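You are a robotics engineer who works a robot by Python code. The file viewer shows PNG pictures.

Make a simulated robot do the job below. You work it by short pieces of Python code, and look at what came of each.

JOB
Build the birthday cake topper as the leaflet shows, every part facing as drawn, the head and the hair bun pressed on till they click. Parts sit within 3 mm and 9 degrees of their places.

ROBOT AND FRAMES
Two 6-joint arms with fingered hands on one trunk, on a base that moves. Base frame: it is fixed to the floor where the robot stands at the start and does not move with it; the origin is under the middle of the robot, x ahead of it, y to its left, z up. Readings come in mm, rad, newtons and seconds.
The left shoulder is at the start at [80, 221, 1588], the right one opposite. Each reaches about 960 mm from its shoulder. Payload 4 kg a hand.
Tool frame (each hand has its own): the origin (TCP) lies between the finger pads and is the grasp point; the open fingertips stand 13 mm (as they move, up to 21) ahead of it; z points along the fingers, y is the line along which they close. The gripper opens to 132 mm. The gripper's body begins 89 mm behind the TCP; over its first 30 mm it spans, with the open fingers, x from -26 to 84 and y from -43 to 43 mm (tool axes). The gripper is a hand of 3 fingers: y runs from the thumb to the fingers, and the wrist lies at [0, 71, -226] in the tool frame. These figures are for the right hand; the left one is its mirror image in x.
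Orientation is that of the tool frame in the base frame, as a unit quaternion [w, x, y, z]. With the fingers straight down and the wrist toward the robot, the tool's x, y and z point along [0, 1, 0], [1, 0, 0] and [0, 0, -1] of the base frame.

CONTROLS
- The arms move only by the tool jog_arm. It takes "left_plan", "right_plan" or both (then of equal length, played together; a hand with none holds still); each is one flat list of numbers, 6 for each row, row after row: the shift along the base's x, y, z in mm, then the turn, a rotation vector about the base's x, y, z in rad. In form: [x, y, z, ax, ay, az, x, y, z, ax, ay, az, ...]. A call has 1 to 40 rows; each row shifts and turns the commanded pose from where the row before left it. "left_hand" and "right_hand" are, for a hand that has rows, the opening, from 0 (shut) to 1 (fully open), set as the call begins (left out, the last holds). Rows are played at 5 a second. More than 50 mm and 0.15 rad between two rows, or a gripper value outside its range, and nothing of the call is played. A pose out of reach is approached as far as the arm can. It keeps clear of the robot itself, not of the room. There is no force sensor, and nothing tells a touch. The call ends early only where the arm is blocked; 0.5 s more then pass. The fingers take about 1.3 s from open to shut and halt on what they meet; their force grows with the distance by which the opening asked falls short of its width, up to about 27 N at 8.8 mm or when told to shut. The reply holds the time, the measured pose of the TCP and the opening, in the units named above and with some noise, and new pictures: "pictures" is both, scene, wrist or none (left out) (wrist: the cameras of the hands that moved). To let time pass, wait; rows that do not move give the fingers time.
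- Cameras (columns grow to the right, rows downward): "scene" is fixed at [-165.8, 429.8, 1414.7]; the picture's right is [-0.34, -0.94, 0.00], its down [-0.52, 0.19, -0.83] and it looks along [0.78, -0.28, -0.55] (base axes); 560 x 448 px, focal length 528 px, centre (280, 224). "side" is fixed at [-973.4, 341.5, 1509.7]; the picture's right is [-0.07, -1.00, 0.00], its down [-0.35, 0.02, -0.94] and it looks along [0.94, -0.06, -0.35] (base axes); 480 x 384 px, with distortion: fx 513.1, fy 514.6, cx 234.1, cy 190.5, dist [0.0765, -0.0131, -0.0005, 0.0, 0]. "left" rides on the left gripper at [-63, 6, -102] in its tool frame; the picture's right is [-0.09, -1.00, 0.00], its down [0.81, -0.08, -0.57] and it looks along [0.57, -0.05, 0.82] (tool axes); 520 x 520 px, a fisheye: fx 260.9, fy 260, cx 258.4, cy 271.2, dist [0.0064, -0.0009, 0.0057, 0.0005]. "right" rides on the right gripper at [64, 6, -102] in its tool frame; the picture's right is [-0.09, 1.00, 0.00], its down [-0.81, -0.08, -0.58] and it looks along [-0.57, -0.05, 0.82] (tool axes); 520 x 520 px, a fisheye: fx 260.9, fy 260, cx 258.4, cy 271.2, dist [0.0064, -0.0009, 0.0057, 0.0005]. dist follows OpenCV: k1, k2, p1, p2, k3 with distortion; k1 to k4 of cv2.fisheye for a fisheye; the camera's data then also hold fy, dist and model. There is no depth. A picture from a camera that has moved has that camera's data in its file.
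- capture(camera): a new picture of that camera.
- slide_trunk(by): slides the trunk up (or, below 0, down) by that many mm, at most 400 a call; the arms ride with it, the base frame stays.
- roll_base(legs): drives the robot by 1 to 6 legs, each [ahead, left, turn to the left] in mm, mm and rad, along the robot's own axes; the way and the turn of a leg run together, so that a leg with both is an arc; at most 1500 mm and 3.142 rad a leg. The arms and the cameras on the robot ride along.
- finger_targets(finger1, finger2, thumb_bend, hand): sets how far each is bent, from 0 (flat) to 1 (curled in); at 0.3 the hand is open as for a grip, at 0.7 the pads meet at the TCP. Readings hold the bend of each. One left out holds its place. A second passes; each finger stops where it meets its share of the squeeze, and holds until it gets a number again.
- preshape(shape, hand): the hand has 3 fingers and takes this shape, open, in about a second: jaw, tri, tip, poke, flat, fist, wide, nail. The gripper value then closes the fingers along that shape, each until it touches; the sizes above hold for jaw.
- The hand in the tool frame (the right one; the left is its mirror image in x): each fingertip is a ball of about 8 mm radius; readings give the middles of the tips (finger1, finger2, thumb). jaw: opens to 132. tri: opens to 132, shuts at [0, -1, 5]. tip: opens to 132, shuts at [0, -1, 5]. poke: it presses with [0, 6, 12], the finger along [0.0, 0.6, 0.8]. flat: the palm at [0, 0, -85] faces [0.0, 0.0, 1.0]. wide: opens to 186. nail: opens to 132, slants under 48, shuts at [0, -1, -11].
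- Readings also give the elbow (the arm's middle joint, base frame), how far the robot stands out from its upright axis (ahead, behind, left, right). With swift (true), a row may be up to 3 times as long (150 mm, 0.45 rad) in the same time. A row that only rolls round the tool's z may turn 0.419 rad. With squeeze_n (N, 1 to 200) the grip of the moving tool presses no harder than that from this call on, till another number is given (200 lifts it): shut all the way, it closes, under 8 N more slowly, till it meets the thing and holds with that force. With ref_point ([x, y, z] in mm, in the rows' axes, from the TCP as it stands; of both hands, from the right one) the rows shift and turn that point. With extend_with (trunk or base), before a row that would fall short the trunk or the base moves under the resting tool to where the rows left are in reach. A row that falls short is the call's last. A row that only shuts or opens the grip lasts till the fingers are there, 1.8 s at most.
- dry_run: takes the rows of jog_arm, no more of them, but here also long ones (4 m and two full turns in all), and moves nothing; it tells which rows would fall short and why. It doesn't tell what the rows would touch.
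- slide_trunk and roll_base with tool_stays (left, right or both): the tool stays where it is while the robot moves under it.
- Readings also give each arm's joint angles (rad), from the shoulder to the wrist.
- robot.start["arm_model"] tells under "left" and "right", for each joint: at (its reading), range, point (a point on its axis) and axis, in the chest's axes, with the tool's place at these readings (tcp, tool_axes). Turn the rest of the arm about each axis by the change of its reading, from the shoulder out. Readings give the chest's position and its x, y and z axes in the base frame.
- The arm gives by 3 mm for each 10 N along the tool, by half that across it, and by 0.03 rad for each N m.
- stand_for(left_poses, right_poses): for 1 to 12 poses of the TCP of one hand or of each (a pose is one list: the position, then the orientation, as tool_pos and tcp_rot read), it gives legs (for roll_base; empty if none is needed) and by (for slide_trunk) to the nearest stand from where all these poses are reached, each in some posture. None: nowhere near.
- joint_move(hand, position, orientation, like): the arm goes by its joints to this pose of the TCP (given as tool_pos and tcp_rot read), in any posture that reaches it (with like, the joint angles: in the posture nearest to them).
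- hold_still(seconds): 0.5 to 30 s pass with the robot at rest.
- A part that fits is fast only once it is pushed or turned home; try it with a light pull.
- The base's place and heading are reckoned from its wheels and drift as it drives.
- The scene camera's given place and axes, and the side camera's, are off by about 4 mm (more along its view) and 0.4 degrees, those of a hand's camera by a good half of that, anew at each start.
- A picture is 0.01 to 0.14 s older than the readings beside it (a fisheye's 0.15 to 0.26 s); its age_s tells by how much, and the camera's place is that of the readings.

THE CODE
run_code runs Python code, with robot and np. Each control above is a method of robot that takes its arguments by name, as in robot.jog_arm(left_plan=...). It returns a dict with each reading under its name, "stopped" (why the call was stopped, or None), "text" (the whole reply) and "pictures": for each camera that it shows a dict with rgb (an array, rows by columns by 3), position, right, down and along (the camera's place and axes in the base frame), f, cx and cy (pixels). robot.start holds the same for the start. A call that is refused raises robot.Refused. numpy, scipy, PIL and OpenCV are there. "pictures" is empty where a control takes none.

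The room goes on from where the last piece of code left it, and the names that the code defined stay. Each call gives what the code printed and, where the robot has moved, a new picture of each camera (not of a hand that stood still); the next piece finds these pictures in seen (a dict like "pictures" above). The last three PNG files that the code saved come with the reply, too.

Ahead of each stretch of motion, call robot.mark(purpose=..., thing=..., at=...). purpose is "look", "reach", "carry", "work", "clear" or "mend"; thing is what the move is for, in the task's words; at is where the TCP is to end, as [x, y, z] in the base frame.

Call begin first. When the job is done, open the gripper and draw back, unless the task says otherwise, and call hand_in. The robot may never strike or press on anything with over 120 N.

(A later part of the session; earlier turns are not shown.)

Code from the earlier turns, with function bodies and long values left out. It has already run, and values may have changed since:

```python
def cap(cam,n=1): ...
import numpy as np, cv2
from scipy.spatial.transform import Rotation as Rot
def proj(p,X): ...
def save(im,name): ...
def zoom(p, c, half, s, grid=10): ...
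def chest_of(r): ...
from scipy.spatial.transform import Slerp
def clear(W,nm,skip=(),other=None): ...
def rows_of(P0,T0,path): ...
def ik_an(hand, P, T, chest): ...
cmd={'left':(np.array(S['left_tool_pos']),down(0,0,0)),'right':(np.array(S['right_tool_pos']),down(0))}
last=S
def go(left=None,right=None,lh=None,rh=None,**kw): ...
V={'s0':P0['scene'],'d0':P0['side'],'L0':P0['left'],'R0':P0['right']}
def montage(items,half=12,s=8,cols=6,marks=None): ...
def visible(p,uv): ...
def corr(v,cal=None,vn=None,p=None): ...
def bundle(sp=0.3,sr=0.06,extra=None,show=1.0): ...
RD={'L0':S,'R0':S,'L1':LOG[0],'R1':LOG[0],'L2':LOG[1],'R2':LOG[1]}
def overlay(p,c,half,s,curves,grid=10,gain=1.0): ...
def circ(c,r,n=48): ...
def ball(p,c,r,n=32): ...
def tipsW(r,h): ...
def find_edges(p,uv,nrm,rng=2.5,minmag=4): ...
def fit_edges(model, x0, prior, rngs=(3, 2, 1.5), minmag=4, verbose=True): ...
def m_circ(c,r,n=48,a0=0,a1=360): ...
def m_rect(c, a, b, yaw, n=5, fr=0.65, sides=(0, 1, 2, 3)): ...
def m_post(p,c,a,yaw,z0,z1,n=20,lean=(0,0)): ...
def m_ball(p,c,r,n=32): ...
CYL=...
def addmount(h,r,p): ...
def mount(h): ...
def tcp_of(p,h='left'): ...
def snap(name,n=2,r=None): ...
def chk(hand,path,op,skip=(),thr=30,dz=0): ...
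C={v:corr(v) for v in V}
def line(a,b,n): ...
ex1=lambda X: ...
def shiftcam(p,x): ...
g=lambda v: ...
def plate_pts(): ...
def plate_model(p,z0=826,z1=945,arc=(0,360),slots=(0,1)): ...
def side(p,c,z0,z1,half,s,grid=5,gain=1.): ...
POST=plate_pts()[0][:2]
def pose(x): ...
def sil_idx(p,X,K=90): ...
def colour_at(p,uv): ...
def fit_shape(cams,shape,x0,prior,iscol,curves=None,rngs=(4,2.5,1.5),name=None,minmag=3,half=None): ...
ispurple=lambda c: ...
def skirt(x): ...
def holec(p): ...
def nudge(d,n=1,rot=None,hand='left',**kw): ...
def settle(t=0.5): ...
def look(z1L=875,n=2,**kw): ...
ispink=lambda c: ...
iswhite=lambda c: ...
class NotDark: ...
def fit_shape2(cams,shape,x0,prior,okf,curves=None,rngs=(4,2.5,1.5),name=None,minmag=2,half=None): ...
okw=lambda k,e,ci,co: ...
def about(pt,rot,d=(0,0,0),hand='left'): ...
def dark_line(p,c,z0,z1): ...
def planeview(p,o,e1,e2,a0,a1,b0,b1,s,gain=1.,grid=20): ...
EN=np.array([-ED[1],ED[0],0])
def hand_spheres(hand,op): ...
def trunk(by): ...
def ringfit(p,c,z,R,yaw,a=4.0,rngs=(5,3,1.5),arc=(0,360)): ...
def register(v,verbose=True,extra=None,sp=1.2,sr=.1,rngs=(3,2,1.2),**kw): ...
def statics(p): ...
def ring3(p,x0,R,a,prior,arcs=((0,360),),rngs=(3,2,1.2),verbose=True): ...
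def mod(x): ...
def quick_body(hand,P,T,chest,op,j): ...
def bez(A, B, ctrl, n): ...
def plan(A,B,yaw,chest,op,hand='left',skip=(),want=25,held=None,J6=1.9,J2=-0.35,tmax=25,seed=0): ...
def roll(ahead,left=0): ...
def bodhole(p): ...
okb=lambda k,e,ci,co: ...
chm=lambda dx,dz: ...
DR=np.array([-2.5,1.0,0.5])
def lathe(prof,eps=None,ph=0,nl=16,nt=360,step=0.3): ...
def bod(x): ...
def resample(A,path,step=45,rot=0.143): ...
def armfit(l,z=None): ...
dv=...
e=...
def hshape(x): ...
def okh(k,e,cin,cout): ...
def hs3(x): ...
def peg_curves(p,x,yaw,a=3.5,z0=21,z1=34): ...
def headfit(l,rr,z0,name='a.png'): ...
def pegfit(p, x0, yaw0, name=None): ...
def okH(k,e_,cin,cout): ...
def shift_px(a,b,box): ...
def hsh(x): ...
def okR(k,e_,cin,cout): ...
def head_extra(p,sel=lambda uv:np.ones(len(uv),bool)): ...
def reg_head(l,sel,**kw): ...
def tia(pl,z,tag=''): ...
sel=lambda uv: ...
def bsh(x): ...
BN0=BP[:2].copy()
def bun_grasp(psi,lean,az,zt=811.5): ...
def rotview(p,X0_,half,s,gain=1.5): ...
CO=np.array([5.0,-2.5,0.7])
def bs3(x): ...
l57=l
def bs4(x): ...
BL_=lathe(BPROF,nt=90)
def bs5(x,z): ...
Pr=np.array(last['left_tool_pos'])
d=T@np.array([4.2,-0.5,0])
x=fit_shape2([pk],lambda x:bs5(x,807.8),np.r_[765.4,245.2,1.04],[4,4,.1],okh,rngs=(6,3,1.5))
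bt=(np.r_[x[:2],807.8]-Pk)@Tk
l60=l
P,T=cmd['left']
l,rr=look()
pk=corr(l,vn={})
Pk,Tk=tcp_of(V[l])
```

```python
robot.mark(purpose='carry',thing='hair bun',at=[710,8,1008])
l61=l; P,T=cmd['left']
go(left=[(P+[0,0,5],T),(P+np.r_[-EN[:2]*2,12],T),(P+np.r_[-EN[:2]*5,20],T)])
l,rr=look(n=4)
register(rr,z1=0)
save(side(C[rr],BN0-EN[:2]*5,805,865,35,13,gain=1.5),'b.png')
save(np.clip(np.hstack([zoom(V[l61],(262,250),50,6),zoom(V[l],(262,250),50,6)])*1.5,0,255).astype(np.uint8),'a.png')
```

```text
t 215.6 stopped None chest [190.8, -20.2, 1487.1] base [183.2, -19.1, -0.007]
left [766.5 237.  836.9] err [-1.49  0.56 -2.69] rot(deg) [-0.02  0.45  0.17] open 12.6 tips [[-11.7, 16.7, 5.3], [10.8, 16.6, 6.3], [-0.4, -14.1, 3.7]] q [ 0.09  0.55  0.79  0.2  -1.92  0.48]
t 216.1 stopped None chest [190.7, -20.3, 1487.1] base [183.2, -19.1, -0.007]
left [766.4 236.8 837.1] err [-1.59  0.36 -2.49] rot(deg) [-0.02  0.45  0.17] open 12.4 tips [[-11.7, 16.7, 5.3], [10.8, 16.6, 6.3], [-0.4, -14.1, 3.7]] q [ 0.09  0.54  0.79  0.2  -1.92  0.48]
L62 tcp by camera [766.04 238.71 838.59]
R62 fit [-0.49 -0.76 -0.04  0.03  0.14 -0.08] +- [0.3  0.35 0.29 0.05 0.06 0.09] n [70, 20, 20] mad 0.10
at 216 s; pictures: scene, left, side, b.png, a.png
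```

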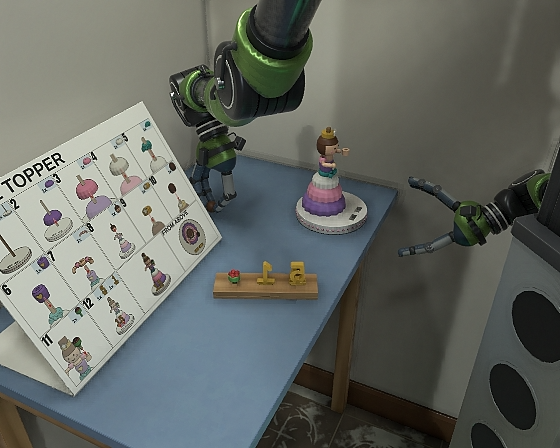

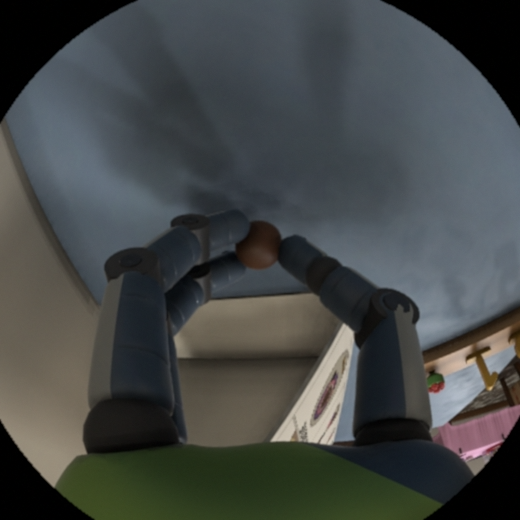

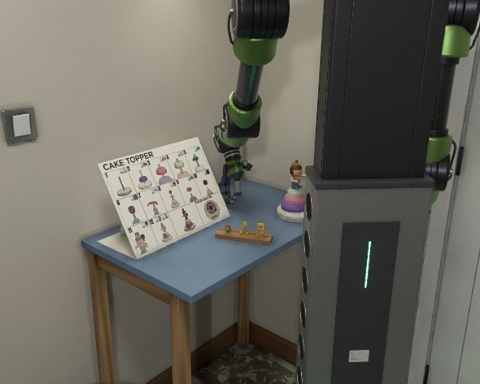

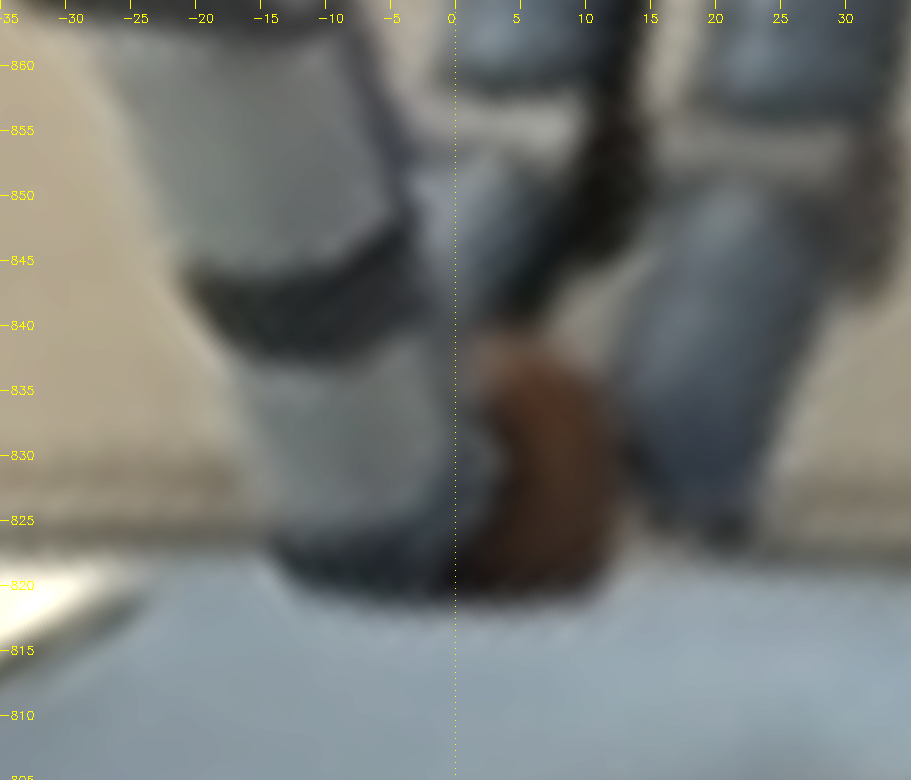

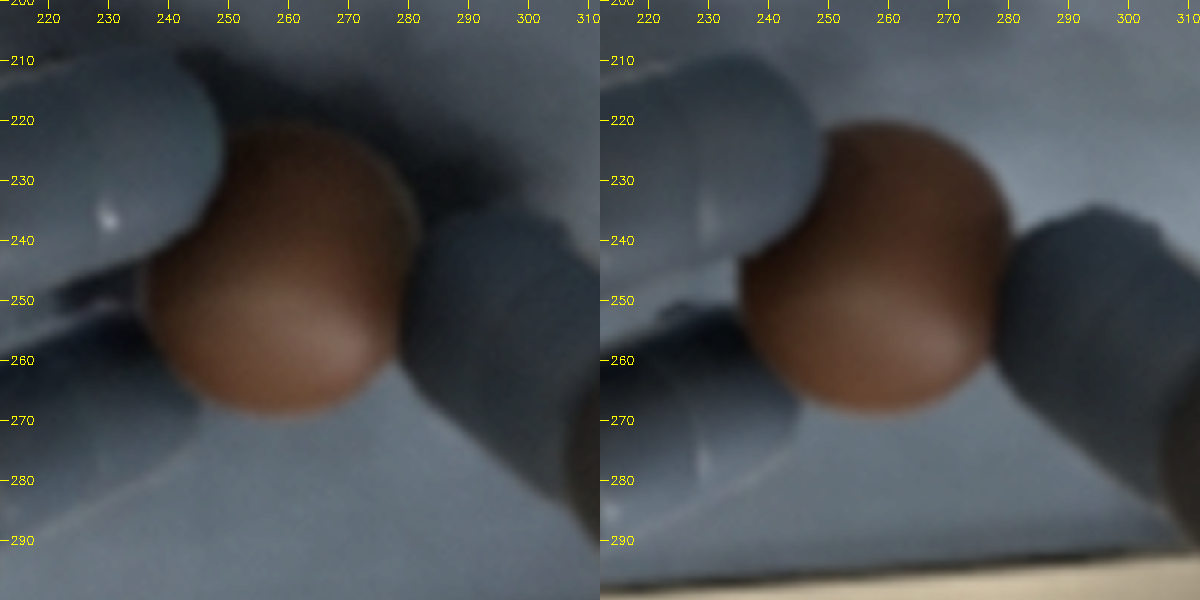

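```python
CYL.pop('bun',None)
Tact=tcp_of(V[l])[1]
BAX=Tact.T@np.array([0,0,1.]); BC=np.array([0.3,3.3,10.5]); print('bun axis in tool',BAX)
trunk(100)
ch=chest_of(last)
V['Rt']=cap('right',1); RD['Rt']=last; pr=register('Rt',z1=0)
Tg0=cmd['left'][1].copy()
def bun_T(psi,tilt=0,az=0):
    ax=np.array([-np.sin(np.radians(az)),np.cos(np.radians(az)),0])
    return Rot.from_rotvec(np.radians(tilt)*ax).as_matrix()@Rot.from_euler('z',psi-30,degrees=True).as_matrix()@Tg0
so,_=hand_spheres('right',132); other=np.c_[so[:,:3]@cmd['right'][1].T+cmd['right'][0],so[:,3]][::3]
res=[]
for hd in (45,52,60):
 for dist in (150,175,200):
  for el in (5,10,15):
   Pb=pr['position']+dist*np.array([np.cos(np.radians(hd))*np.cos(np.radians(el)),np.sin(np.radians(hd))*np.cos(np.radians(el)),np.sin(np.radians(el))])
   uv=proj(pr,Pb)
   if uv[1]<24: continue
   for psi in (80,100,115,130):
    for tilt in (35,45):
     Tq=bun_T(psi,tilt,hd); Pq=Pb-Tq@BC
     j,D=ik_an('left',Pq+CO,Tq,chm(0,0))
     if j is None or j['J6']>1.8 or j['J6']<.3: continue
     W_,nm=quick_body('left',Pq,Tq,chm(0,0),13,j); cl=clear(W_,nm,(),other); k=min(cl,key=lambda k:cl[k][0])
     res.append((hd,dist,el,psi,tilt,Pb.round().tolist(),uv.round().tolist(),round(D),round(float(j['J6']),2),round(float(j['J2']),2),k,round(cl[k][0]),cl[k][1]))
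for r_ in res:
    if r_[-2]>=28 and r_[4]==45: print(r_)
```

```text
bun axis in tool [ 0.08  0.09 -0.99]
t 218.0 stopped None chest [192.0, -20.4, 1588.2] base [183.2, -19.1, -0.007]
left [766.2 237.4 937.6] err [-1.79  0.96 -1.99] rot(deg) [-0.02  0.45  0.17] open 13.0 tips [[-12.2, 16.5, 4.8], [11.6, 15.7, 5.3], [-0.4, -14.1, 3.7]] q [ 0.09  0.55  0.79  0.2  -1.92  0.48]
right [ 601.2 -133.8  924.7] err [-0.8  0.8 -0.9] rot(deg) [ 0.04  0.14 -0.16] open 132.0 tips [[12.6, 73.9, 4.8], [-11.4, 74.4, 5.3], [-0.1, -74.9, 3.6]] q [ 0.36 -0.2   1.23  0.97 -1.42 -1.15]
Rt fit [-1.02 -1.67  0.21  0.06  0.08  0.02] +- [0.33 0.35 0.45 0.07 0.08 0.09] n [73, 20, 20] mad 0.09
(45, 150, 5, 80, 45, [606.0, -71.0, 998.0], [307.0, 78.0], 667, 1.73, 0.46, 'starP', 35, 'finger')
(45, 150, 10, 80, 45, [605.0, -72.0, 1011.0], [325.0, 61.0], 658, 1.74, 0.44, 'starP', 40, 'finger')
(45, 150, 10, 100, 45, [605.0, -72.0, 1011.0], [325.0, 61.0], 643, 1.56, 0.39, 'starP', 34, 'cam')
(45, 150, 15, 80, 45, [603.0, -74.0, 1024.0], [343.0, 45.0], 648, 1.75, 0.43, 'starP', 49, 'finger')
(45, 150, 15, 100, 45, [603.0, -74.0, 1024.0], [343.0, 45.0], 633, 1.57, 0.37, 'starP', 46, 'cam')
(45, 150, 15, 115, 45, [603.0, -74.0, 1024.0], [343.0, 45.0], 621, 1.45, 0.34, 'starP', 33, 'cam')
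(45, 150, 15, 130, 45, [603.0, -74.0, 1024.0], [343.0, 45.0], 608, 1.35, 0.3, 'starP', 28, 'cam')
(45, 175, 10, 100, 45, [622.0, -55.0, 1016.0], [325.0, 61.0], 650, 1.6, 0.43, 'starP', 34, 'finger')
(45, 175, 10, 115, 45, [622.0, -55.0, 1016.0], [325.0, 61.0], 637, 1.48, 0.39, 'pegP', 32, 'cam')
(45, 175, 10, 130, 45, [622.0, -55.0, 1016.0], [325.0, 61.0], 625, 1.38, 0.35, 'pegP', 28, 'cam')
(45, 175, 15, 80, 45, [620.0, -57.0, 1030.0], [343.0, 45.0], 654, 1.79, 0.46, 'starP', 37, 'finger')
(45, 175, 15, 100, 45, [620.0, -57.0, 1030.0], [343.0, 45.0], 639, 1.61, 0.41, 'starP', 45, 'finger')
(45, 175, 15, 115, 45, [620.0, -57.0, 1030.0], [343.0, 45.0], 626, 1.49, 0.37, 'pegP', 45, 'cam')
(45, 175, 15, 130, 45, [620.0, -57.0, 1030.0], [343.0, 45.0], 614, 1.4, 0.34, 'pegP', 40, 'cam')
(45, 200, 5, 115, 45, [641.0, -36.0, 1003.0], [307.0, 78.0], 658, 1.49, 0.45, 'starP', 28, 'tip')
(45, 200, 5, 130, 45, [641.0, -36.0, 1003.0], [307.0, 78.0], 645, 1.39, 0.41, 'starP', 35, 'tip')
(45, 200, 10, 100, 45, [639.0, -37.0, 1020.0], [325.0, 61.0], 658, 1.63, 0.47, 'starP', 29, 'finger')
(45, 200, 10, 115, 45, [639.0, -37.0, 1020.0], [325.0, 61.0], 645, 1.51, 0.43, 'starP', 36, 'tip')
(45, 200, 10, 130, 45, [639.0, -37.0, 1020.0], [325.0, 61.0], 632, 1.41, 0.39, 'starP', 42, 'tip')
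(45, 200, 15, 100, 45, [637.0, -40.0, 1037.0], [343.0, 45.0], 645, 1.65, 0.45, 'starP', 43, 'finger')
(45, 200, 15, 115, 45, [637.0, -40.0, 1037.0], [343.0, 45.0], 633, 1.53, 0.41, 'starP', 48, 'tip')
(45, 200, 15, 130, 45, [637.0, -40.0, 1037.0], [343.0, 45.0], 620, 1.43, 0.38, 'starP', 54, 'tip')
(52, 150, 5, 80, 45, [592.0, -59.0, 998.0], [281.0, 55.0], 644, 1.73, 0.35, 'starP', 38, 'cam')
(52, 150, 10, 80, 45, [591.0, -60.0, 1011.0], [299.0, 38.0], 634, 1.74, 0.34, 'starP', 51, 'cam')
(52, 150, 10, 100, 45, [591.0, -60.0, 1011.0], [299.0, 38.0], 620, 1.56, 0.29, 'starP', 32, 'cam')
(52, 175, 5, 80, 45, [608.0, -39.0, 1000.0], [281.0, 55.0], 650, 1.77, 0.39, 'starP', 34, 'finger')
(52, 175, 10, 80, 45, [606.0, -41.0, 1016.0], [299.0, 38.0], 639, 1.78, 0.37, 'starP', 40, 'finger')
(52, 175, 10, 100, 45, [606.0, -41.0, 1016.0], [299.0, 38.0], 625, 1.61, 0.32, 'starP', 40, 'cam')
(52, 175, 10, 115, 45, [606.0, -41.0, 1016.0], [299.0, 38.0], 613, 1.48, 0.28, 'pegP', 34, 'cam')
(52, 175, 10, 130, 45, [606.0, -41.0, 1016.0], [299.0, 38.0], 601, 1.37, 0.25, 'pegP', 37, 'cam')
(52, 200, 5, 100, 45, [623.0, -20.0, 1003.0], [281.0, 55.0], 644, 1.63, 0.37, 'pegP', 39, 'cam')
(52, 200, 5, 115, 45, [623.0, -20.0, 1003.0], [281.0, 55.0], 632, 1.51, 0.33, 'tiaraP', 39, 'cam')
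(52, 200, 5, 130, 45, [623.0, -20.0, 1003.0], [281.0, 55.0], 620, 1.39, 0.29, 'starP', 32, 'finger')
(52, 200, 10, 100, 45, [621.0, -21.0, 1020.0], [299.0, 38.0], 632, 1.65, 0.35, 'starP', 48, 'tip')
(52, 200, 10, 115, 45, [621.0, -21.0, 1020.0], [299.0, 38.0], 620, 1.52, 0.32, 'pegP', 50, 'cam')
(52, 200, 10, 130, 45, [621.0, -21.0, 1020.0], [299.0, 38.0], 607, 1.41, 0.28, 'starP', 48, 'finger')
(60, 150, 5, 80, 45, [575.0, -47.0, 998.0], [250.0, 30.0], 616, 1.72, 0.23, 'starP', 43, 'cam')
(60, 150, 5, 100, 45, [575.0, -47.0, 998.0], [250.0, 30.0], 604, 1.54, 0.19, 'starP', 28, 'cam')
(60, 150, 5, 115, 45, [575.0, -47.0, 998.0], [250.0, 30.0], 593, 1.4, 0.15, 'starP', 28, 'cam')
(60, 150, 5, 130, 45, [575.0, -47.0, 998.0], [250.0, 30.0], 581, 1.28, 0.11, 'starP', 38, 'cam')
(60, 175, 5, 80, 45, [587.0, -26.0, 1000.0], [250.0, 30.0], 621, 1.78, 0.26, 'starP', 46, 'cam')
(60, 175, 5, 100, 45, [587.0, -26.0, 1000.0], [250.0, 30.0], 609, 1.59, 0.21, 'starP', 37, 'cam')
(60, 175, 5, 115, 45, [587.0, -26.0, 1000.0], [250.0, 30.0], 598, 1.46, 0.17, 'pegP', 40, 'cam')
(60, 175, 5, 130, 45, [587.0, -26.0, 1000.0], [250.0, 30.0], 586, 1.33, 0.14, 'headP', 47, 'cam')
(60, 200, 5, 100, 45, [600.0, -4.0, 1003.0], [250.0, 30.0], 614, 1.64, 0.24, 'pegP', 50, 'cam')
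(60, 200, 5, 115, 45, [600.0, -4.0, 1003.0], [250.0, 30.0], 603, 1.51, 0.2, 'tiaraP', 54, 'cam')
(60, 200, 5, 130, 45, [600.0, -4.0, 1003.0], [250.0, 30.0], 591, 1.39, 0.17, 'starP', 42, 'finger')
at 218 s; pictures: scene, right, left, side
```

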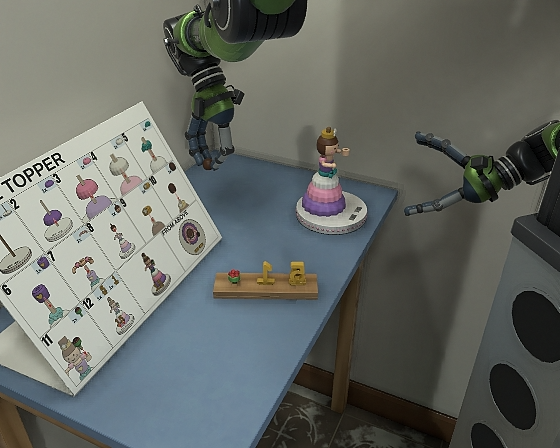

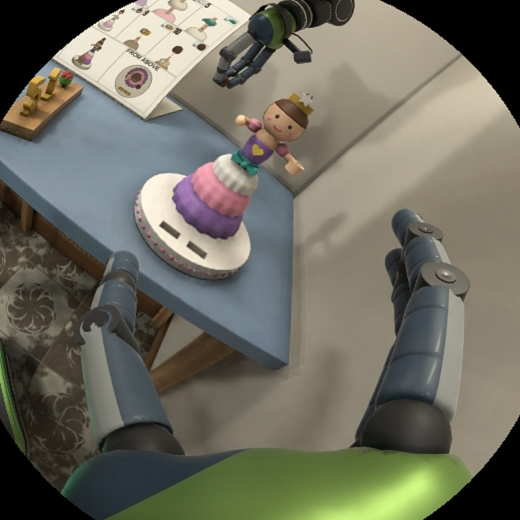

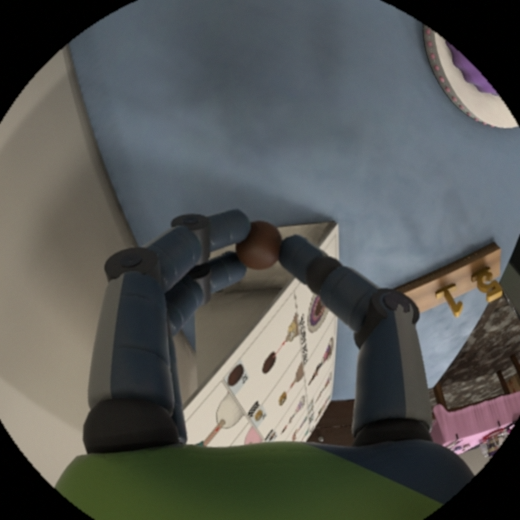

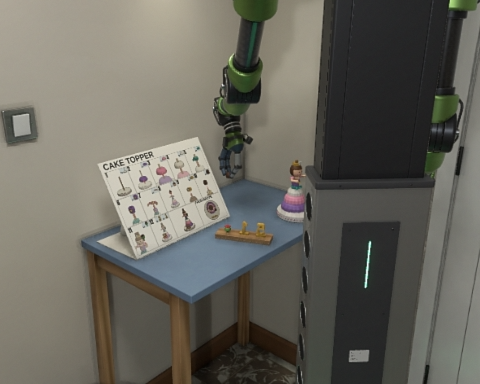

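```python
hd,dist,el=48,182,13
Pb=pr['position']+dist*np.array([np.cos(np.radians(hd))*np.cos(np.radians(el)),np.sin(np.radians(hd))*np.cos(np.radians(el)),np.sin(np.radians(el))])
print(Pb,proj(pr,Pb))
Tq=bun_T(108,42,hd); B=(Pb-Tq@BC+[4.5,-2.5,1.5],Tq)
A=cmd['left']; held=np.array([[0.3,3.3,10.5,12.]])
sl=Rot.from_matrix(Tq@A[1].T).as_rotvec(); print(np.degrees(sl))
path=plan(A,B,78,chm(0,0),13,held=held,J6=1.83,tmax=30,want=40,seed=1)
chk('left',path,13,thr=45)
print(np.abs(path[-1][1]-Tq).max())
for P_,T_ in path[::2]+[path[-1]]:
    j,D=ik_an('left',P_,T_,chm(0,0)); print(P_.round(),'tilt %.0f'%np.degrees(np.arccos(-T_[2,2])),'psi %.0f'%np.degrees(np.arctan2(T_[1,1],T_[0,1])),round(j['J6'],2),round(D))
```

```text
[ 618.88  -44.72 1026.13] [324.34  41.48]
[-7.09 44.73 74.25]
plan cost 601 ctrl [ 11.  26. -13.  -5.   2.  17. -29. -14.  11.   0. -10.  -5.] rows 23 ends [[47.14, 1.81, 689.72], [49.56, 1.54, 617.19]]
left rows 23 ikerr 0.0 q_end [-0.18  0.24  1.3   1.18 -1.58  2.29] margin [1.68 1.38 0.72 1.69 0.09 0.71] maxstep 0.13
    ['headP 39 tip@15', 'starP 41 tip@14', 'tiaraP 43 tip@13', 'armsP 44 tip@11']
   dry: every row is in reach
3.3306690738754696e-16
[765. 231. 940.] tilt 6 psi 38 1.81 693
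[755. 216. 945.] tilt 7 psi 50 1.8 693
[741. 195. 952.] tilt 10 psi 60 1.82 684
[725. 170. 961.] tilt 12 psi 67 1.83 669
[707. 142. 972.] tilt 14 psi 73 1.83 651
[689. 113. 984.] tilt 16 psi 77 1.82 633
[671.  82. 996.] tilt 19 psi 80 1.81 618
[ 655.   52. 1007.] tilt 22 psi 84 1.78 607
[ 642.   23. 1017.] tilt 25 psi 88 1.74 601
[ 633.   -4. 1026.] tilt 30 psi 93 1.7 601
[ 629.  -27. 1033.] tilt 36 psi 101 1.63 607
[ 630.  -46. 1036.] tilt 44 psi 111 1.54 617
[ 630.  -46. 1036.] tilt 44 psi 111 1.54 617
at 218 s; pictures: scene, side
```

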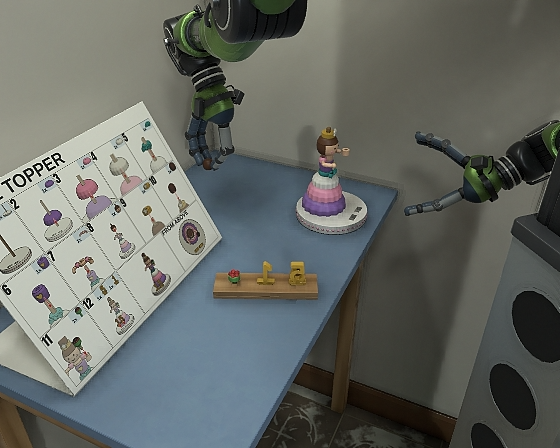

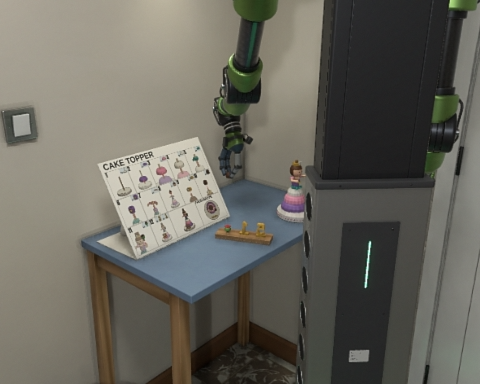

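```python
robot.mark(purpose='look',thing='hair bun',at=[float(v) for v in (B[0]-CO).round()])
go(left=path)
l,rr=look(n=8)
register(rr,z1=0)
pl=corr(l,vn={}); Pt,Tt=tcp_of(V[l])
Pbb=Pt+DR+Tt@BC; print(Pbb)
save(np.hstack([rotview(C[rr],Pbb,25,14,gain=1.2),rotview(C[rr],Pbb,25,14,gain=3)]),'a.png')
save(np.clip(np.hstack([zoom(V['L62'],(262,250),50,6),zoom(V[l],(262,250),50,6)])*1.5,0,255).astype(np.uint8),'b.png')
```

```text
t 223.1 stopped None chest [190.0, -20.3, 1586.3] base [183.2, -19.1, -0.007]
left [ 628.4  -45.7 1035.5] err [-2.07 -0.01 -0.41] rot(deg) [-0.1  -0.18  0.45] open 13.0 tips [[-12.2, 16.5, 4.8], [11.6, 15.7, 5.3], [-0.4, -14.1, 3.7]] q [-0.18  0.23  1.31  1.18 -1.57  2.29]
t 223.6 stopped None chest [190.2, -20.3, 1586.3] base [183.2, -19.1, -0.007]
left [ 628.   -44.8 1033.2] err [-2.47  0.89 -2.71] rot(deg) [-0.1  -0.18  0.45] open 13.0 tips [[-12.2, 16.5, 4.8], [11.6, 15.7, 5.3], [-0.4, -14.1, 3.7]] q [-0.18  0.23  1.31  1.18 -1.57  2.29]
L63 tcp by camera [ 628.82  -43.51 1033.61]
R63 fit [-0.13 -1.17  0.62  0.    0.08  0.01] +- [0.33 0.35 0.45 0.07 0.08 0.09] n [74, 20, 20] mad 0.11
[ 619.26  -44.1  1025.82]
at 224 s; pictures: scene, left, side, a.png, b.png
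```

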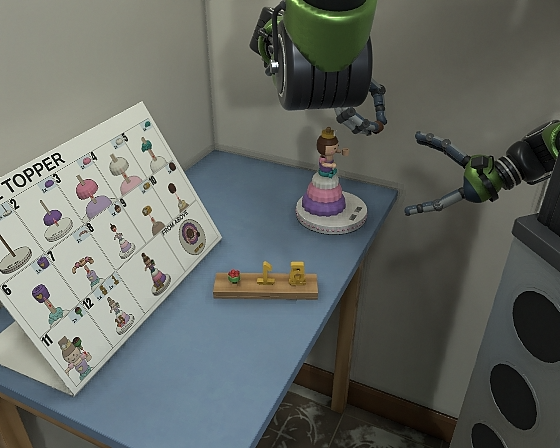

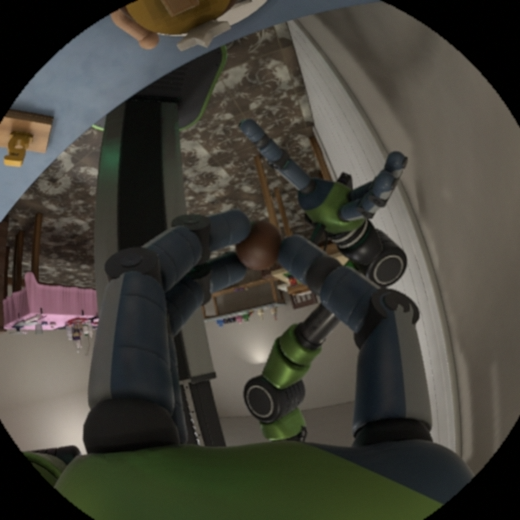

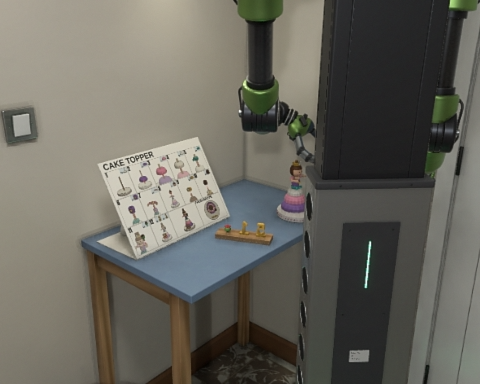

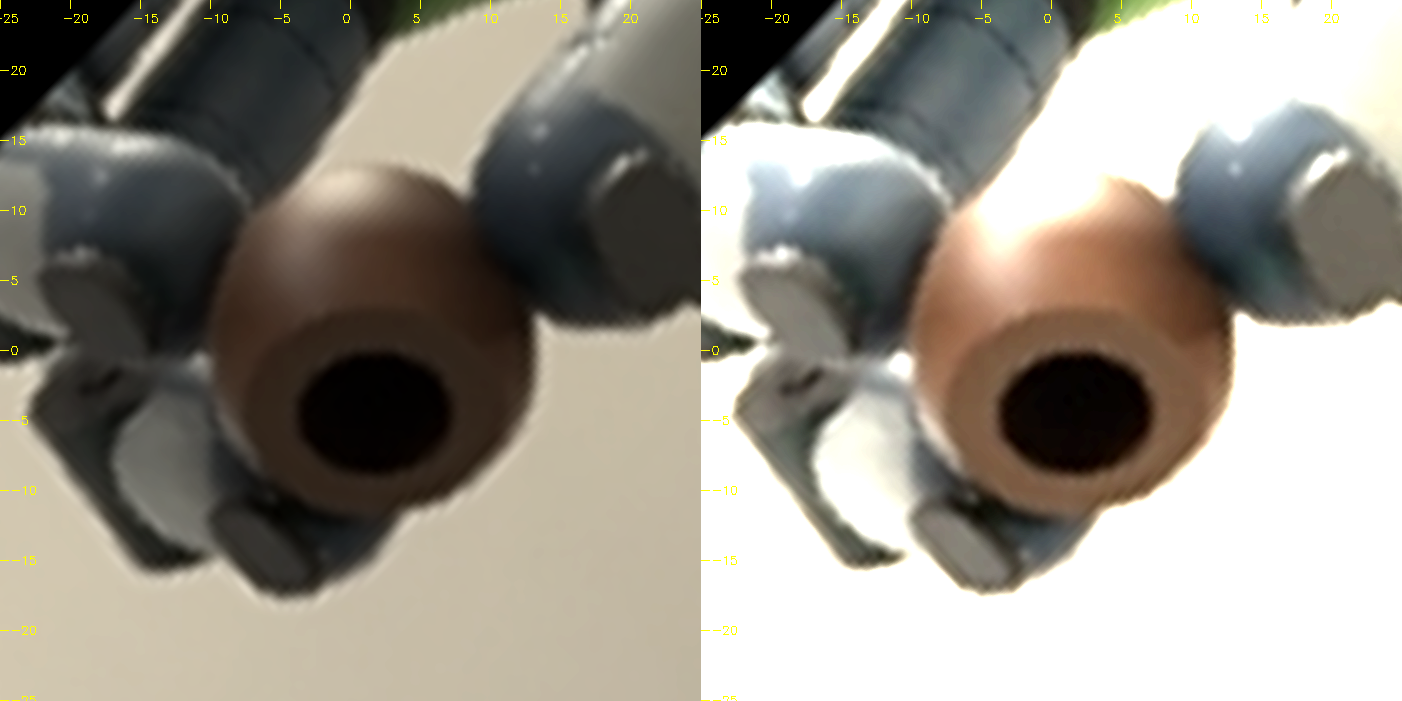

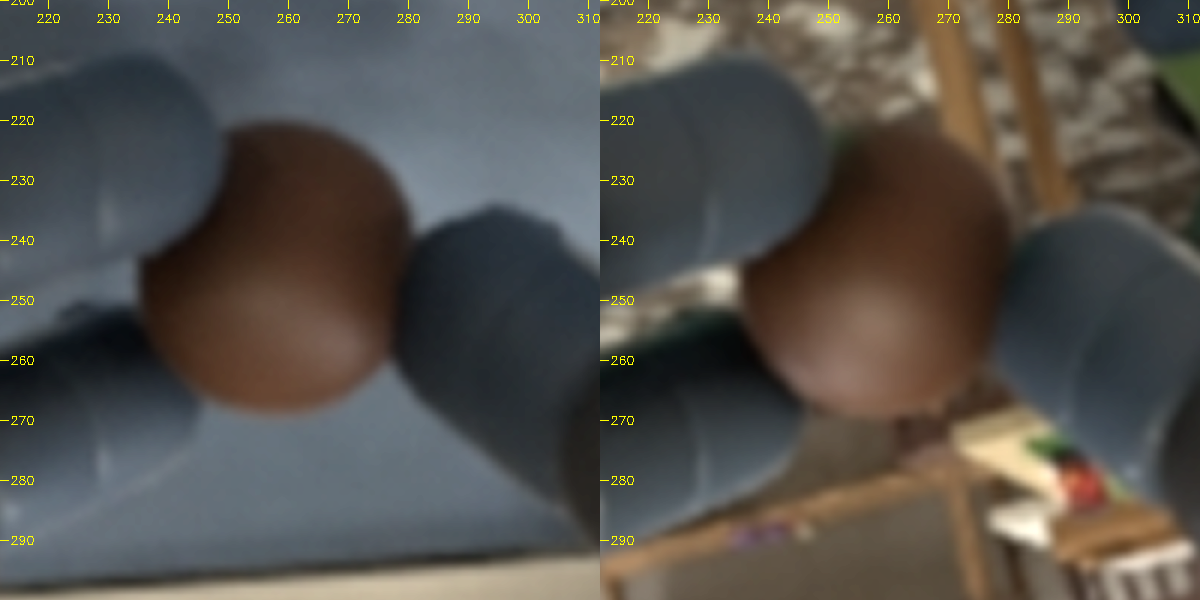

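```python
pr=C[rr]
ax0=Tt@BAX; e1=np.cross(ax0,[0,0,1.]); e1/=np.linalg.norm(e1); e2=np.cross(ax0,e1)
Q0=np.c_[e1,e2,ax0]
c0=Pbb-8.6*ax0+1.5*np.r_[e,0]
def mod(x):
    Q=Rot.from_rotvec(np.radians(x[3]*e1+x[4]*e2)).as_matrix()@Q0; o=[]
    for R_ in (x[5],x[6]):
        X,Tn=m_circ([0,0,0],R_,40); o.append((pr,X@Q.T+x[:3],Tn@Q.T))
    return o
x=fit_edges(mod,np.r_[c0,0,0,5.4,9.3],[1.5,1.5,1.5,5,5,.5,.5],rngs=(3,2,1.2),minmag=1.5)
axn=Rot.from_rotvec(np.radians(x[3]*e1+x[4]*e2)).apply(ax0); BAX2=Tt.T@axn; print(BAX,BAX2,np.degrees(np.arccos(BAX@BAX2)))
cur=mod(x); save(overlay(pr,proj(pr,x[:3]),25,14,[c[1] for c in cur],gain=2),'a.png')
print('foot in tool',(x[:3]-(Pt+DR))@Tt)
```

```text
fit [ 616.59  -49.6  1019.98    0.99   -0.78    5.3     9.14] +- [0.99 1.08 0.29 0.83 0.77 0.06 0.1 ] n [40, 35] mad 0.08
[ 0.08  0.09 -0.99] [ 0.1   0.09 -0.99] 1.2597460813722983
foot in tool [-0.75  0.89 18.53]
at 224 s; pictures: a.png
```

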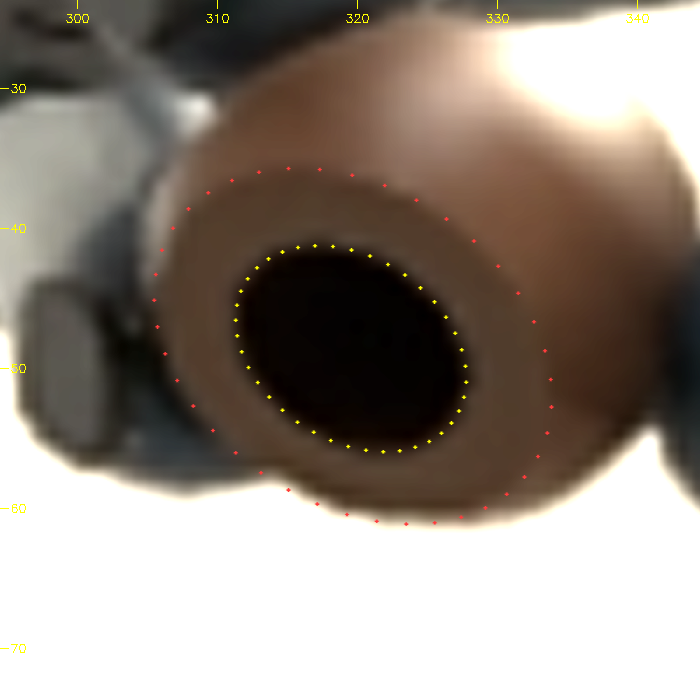

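```python
BAXm=(BAX+BAX2)/np.linalg.norm(BAX+BAX2)
Tp=bun_T(113); v=Tp@BAXm; rv=np.cross(v,[0,0,1.]); Tp=Rot.from_rotvec(rv).as_matrix()@Tp
FOOT=BC-8.6*BAXm
Pm=np.r_[POST[:2],999+7]-Tp@FOOT; print(Pm)
B=(Pm+[3.8,-2.8,1.2],Tp); A=cmd['left']
S_=Slerp([0,1],Rot.from_matrix([A[1],Tp]))
ts=np.linspace(0,1,9)[1:]
path=[]
for t in ts:
    s_=1-(1-t)**1.5
    path.append((A[0]+(B[0]-A[0])*s_+[0,0,22*np.sin(np.pi*t**1.3)],S_(min(1,t*1.14)).as_matrix()))
chk('left',path,13,thr=30)
print(np.array([p[0]+p[1]@FOOT for p in path]).round())
rw=np.array(rows_of(*A,path)).reshape(-1,6); print(np.linalg.norm(rw[:,:3],axis=1).round(),np.linalg.norm(rw[:,3:],axis=1).round(2))
```

```text
[ 709.77    5.88 1024.7 ]
left rows 8 ikerr 0.0 q_end [-0.3   0.23  1.53  0.51 -1.41  2.32] margin [1.56 1.38 1.   1.77 0.43 0.65] maxstep 0.10
    ['starP 14 tip@7', 'pegP 17 tip@7', 'tiaraP 22 tip@7', 'headP 29 tip@7']
   dry: every row is in reach
[[ 636.  -41. 1023.]
 [ 651.  -32. 1027.]
 [ 665.  -23. 1030.]
 [ 678.  -15. 1032.]
 [ 689.   -8. 1032.]
 [ 699.   -1. 1027.]
 [ 707.    4. 1018.]
 [ 711.    6. 1007.]]
[18. 17. 16. 14. 12. 11. 12. 12.] [0.1 0.1 0.1 0.1 0.1 0.1 0.1 0. ]
at 224 s; pictures: scene, side
```

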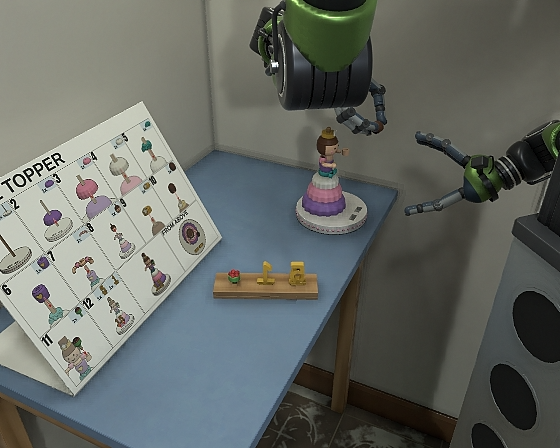

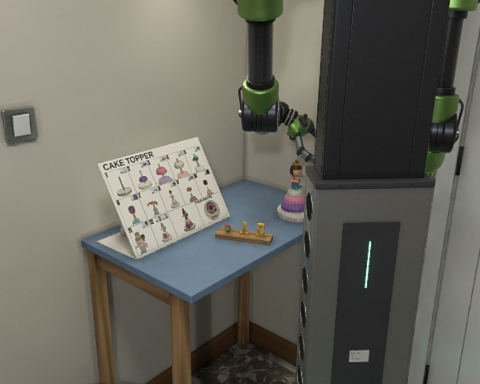

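```python
robot.mark(purpose='carry',thing='hair bun',at=[712,5,1008])
go(left=path)
l,rr=look(n=3)
register(rr,z1=0)
save(side(C[rr],POST,975,1040,32,13,gain=1.3),'b.png')
save(np.clip(zoom(V[l],(260,225),60,7)*1.4,0,255).astype(np.uint8),'a.png')
```

```text
t 225.8 stopped None chest [190.4, -20.3, 1586.3] base [183.2, -19.1, -0.007]
left [ 711.5    6.4 1025.9] err [-2.07  3.32  0.  ] rot(deg) [-0.3  -0.17 -0.18] open 13.0 tips [[-11.9, 16.0, 4.6], [11.6, 15.7, 5.3], [-0.4, -14.5, 4.9]] q [-0.3   0.22  1.54  0.52 -1.41  2.31]
t 226.3 stopped None chest [190.1, -20.5, 1586.3] base [183.2, -19.1, -0.007]
left [ 711.2    6.2 1026. ] err [-2.37  3.12  0.1 ] rot(deg) [-0.3  -0.17 -0.18] open 13.0 tips [[-11.9, 16.0, 4.6], [11.6, 15.7, 5.3], [-0.4, -14.5, 4.9]] q [-0.3   0.22  1.54  0.52 -1.41  2.31]
L64 tcp by camera [ 712.82    5.79 1025.88]
R64 fit [-0.06 -1.24  0.95 -0.04  0.09  0.02] +- [0.31 0.34 0.46 0.07 0.08 0.09] n [75, 20, 20] mad 0.07
at 226 s; pictures: scene, left, side, b.png, a.png
```

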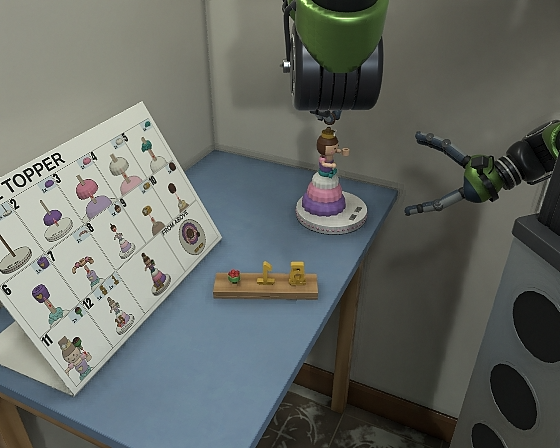

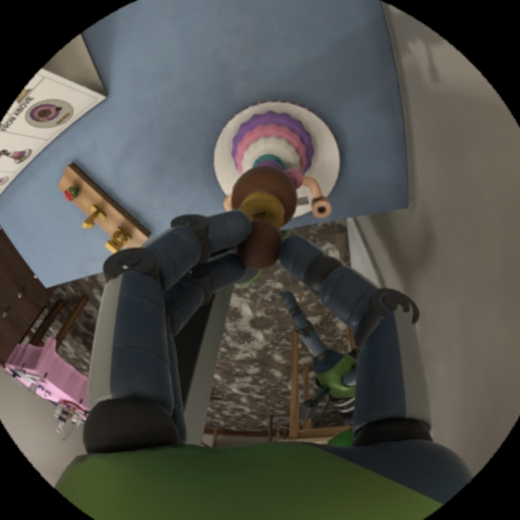

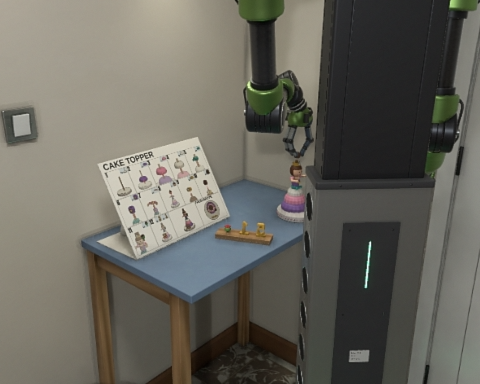

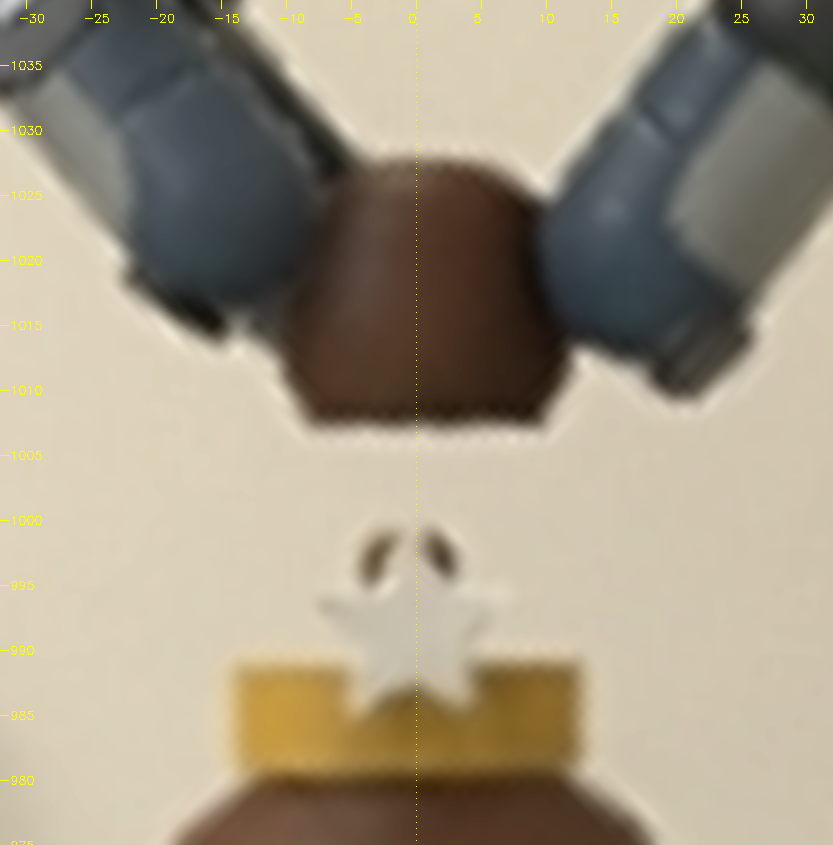

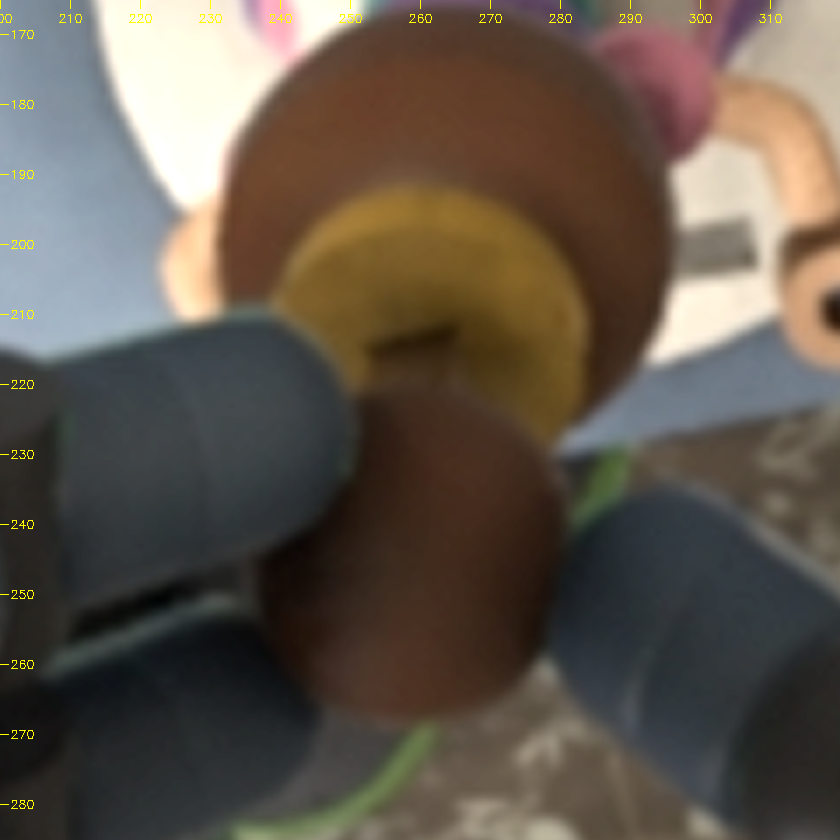

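```python
BPROF=np.array([[9.15,0],[10.5,3],[11.4,6],[11.6,9],[11.1,12.5],[9.1,16],[5.6,19],[0.3,20.5]]); BL_=lathe(BPROF,nt=90)
pk=corr(l60,vn={}); x=fit_shape2([pk],lambda x:BL_*x[2]+[x[0],x[1],799.2],np.r_[765.2,245.9,1.],[4,4,.1],okh,rngs=(3,2,1.5)); SB=x[2]
TL_=lathe(np.array([[13.6,981.1],[13.6,989.1],[3,989.1]]),nt=120)
def bunrel(l,zf,name='a.png'):
    pl=register(l,z1=0,slots=(),sp=3,verbose=False)
    okT=lambda k,e_,cin,cout:(np.array(cin)[:,1]>np.array(cin)[:,2]*1.7)&(np.array(cout)[:,1]<np.array(cout)[:,2]*1.7)&(np.array(cout)[:,0]>np.array(cout)[:,2]*1.3)&(e_[:,1]<226)
    xt=fit_shape2([pl],lambda x:TL_+[x[0],x[1],0],POST[:2],[3,3],okT,rngs=(3,2,1.2))
    okB=lambda k,e_,cin,cout:(np.array(cin)[:,0]>np.array(cin)[:,2]*1.15)&(((e_[:,1]>258)&(e_[:,0]>246))|((e_[:,0]>266)&(e_[:,1]<240))|((e_[:,0]<238)&(e_[:,1]>242)&(e_[:,1]<252)))
    xb=fit_shape2([pl],lambda x:BL_*SB+[x[0],x[1],zf],POST[:2]+.5*e,[3,3],okB,rngs=(4,2,1.2))
    d=xb-xt; print('tiara',(xt-POST[:2]).round(2),'bun rel: lat %.2f depth %.2f'%(d@e,d@dv))
    Xb=BL_*SB+[xb[0],xb[1],zf]; Xt=TL_+[xt[0],xt[1],0]
    save(overlay(pl,(260,230),50,8,[Xb[sil_idx(pl,Xb)[0]],Xt[sil_idx(pl,Xt)[0]]],gain=1.6),name); return d
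d=bunrel(l,1007.4)
```

```text
fit [765.3  245.71   1.01] 
 +- [0.03 0.05 0.  ] n [83] [] mad 0.23
fit [706.76   8.99] 
 +- [0.06 0.05] n [40] [] mad 0.22
fit [707.18   7.78] 
 +- [0.07 0.07] n [32] [] mad 0.38
tiara [-0.22 -0.28] bun rel: lat 1.18 depth -0.50
at 226 s; pictures: a.png
```

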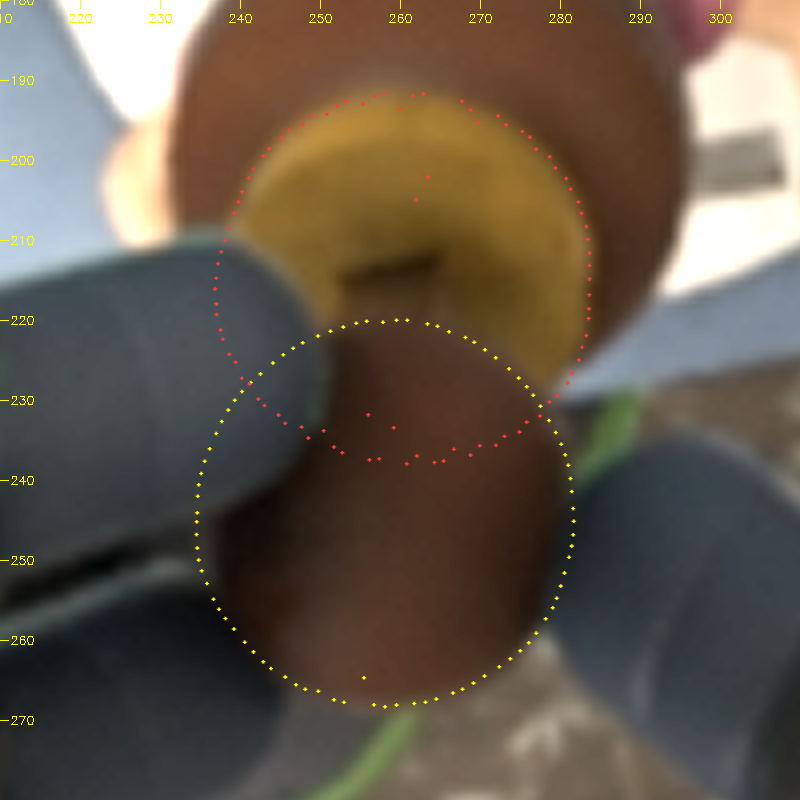

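```python
P,T=cmd['left']; d=np.r_[-1.3*e+0.5*dv,0]
go(left=[(P+d+[0,0,-z],T) for z in (3,6,8,10,12.4)])
l,rr=look(n=3)
register(rr,z1=0)
save(side(C[rr],POST,970,1030,32,13,gain=1.3),'b.png')
d=bunrel(l,995.0)
```

```text
t 228.3 stopped None chest [190.1, -20.5, 1586.3] base [183.2, -19.1, -0.007]
left [ 711.2    6.  1011.5] err [-1.87  1.61 -2.  ] rot(deg) [-0.3  -0.17 -0.18] open 13.0 tips [[-11.9, 16.0, 4.6], [11.6, 15.7, 5.3], [-0.2, -14.1, 4.2]] q [-0.3   0.21  1.51  0.52 -1.38  2.29]
t 228.8 stopped None chest [190.1, -20.6, 1586.3] base [183.2, -19.1, -0.007]
left [ 711.     6.1 1011.6] err [-2.07  1.71 -1.9 ] rot(deg) [-0.3  -0.17 -0.18] open 13.0 tips [[-11.9, 16.0, 4.6], [11.6, 15.7, 5.3], [0.0, -14.9, 4.6]] q [-0.29  0.21  1.51  0.52 -1.38  2.29]
L65 tcp by camera [ 711.74    7.2  1011.97]
R65 fit [ 0.03 -1.29  0.78 -0.04  0.08  0.04] +- [0.32 0.34 0.46 0.07 0.08 0.09] n [73, 20, 20] mad 0.09
fit [706.48   9.35] 
 +- [0.06 0.06] n [25] [] mad 0.13
fit [707.67  10.08] 
 +- [0.06 0.07] n [38] [] mad 0.37
tiara [-0.5   0.08] bun rel: lat 0.25 depth 1.37
at 229 s; pictures: scene, left, side, b.png, a.png
```

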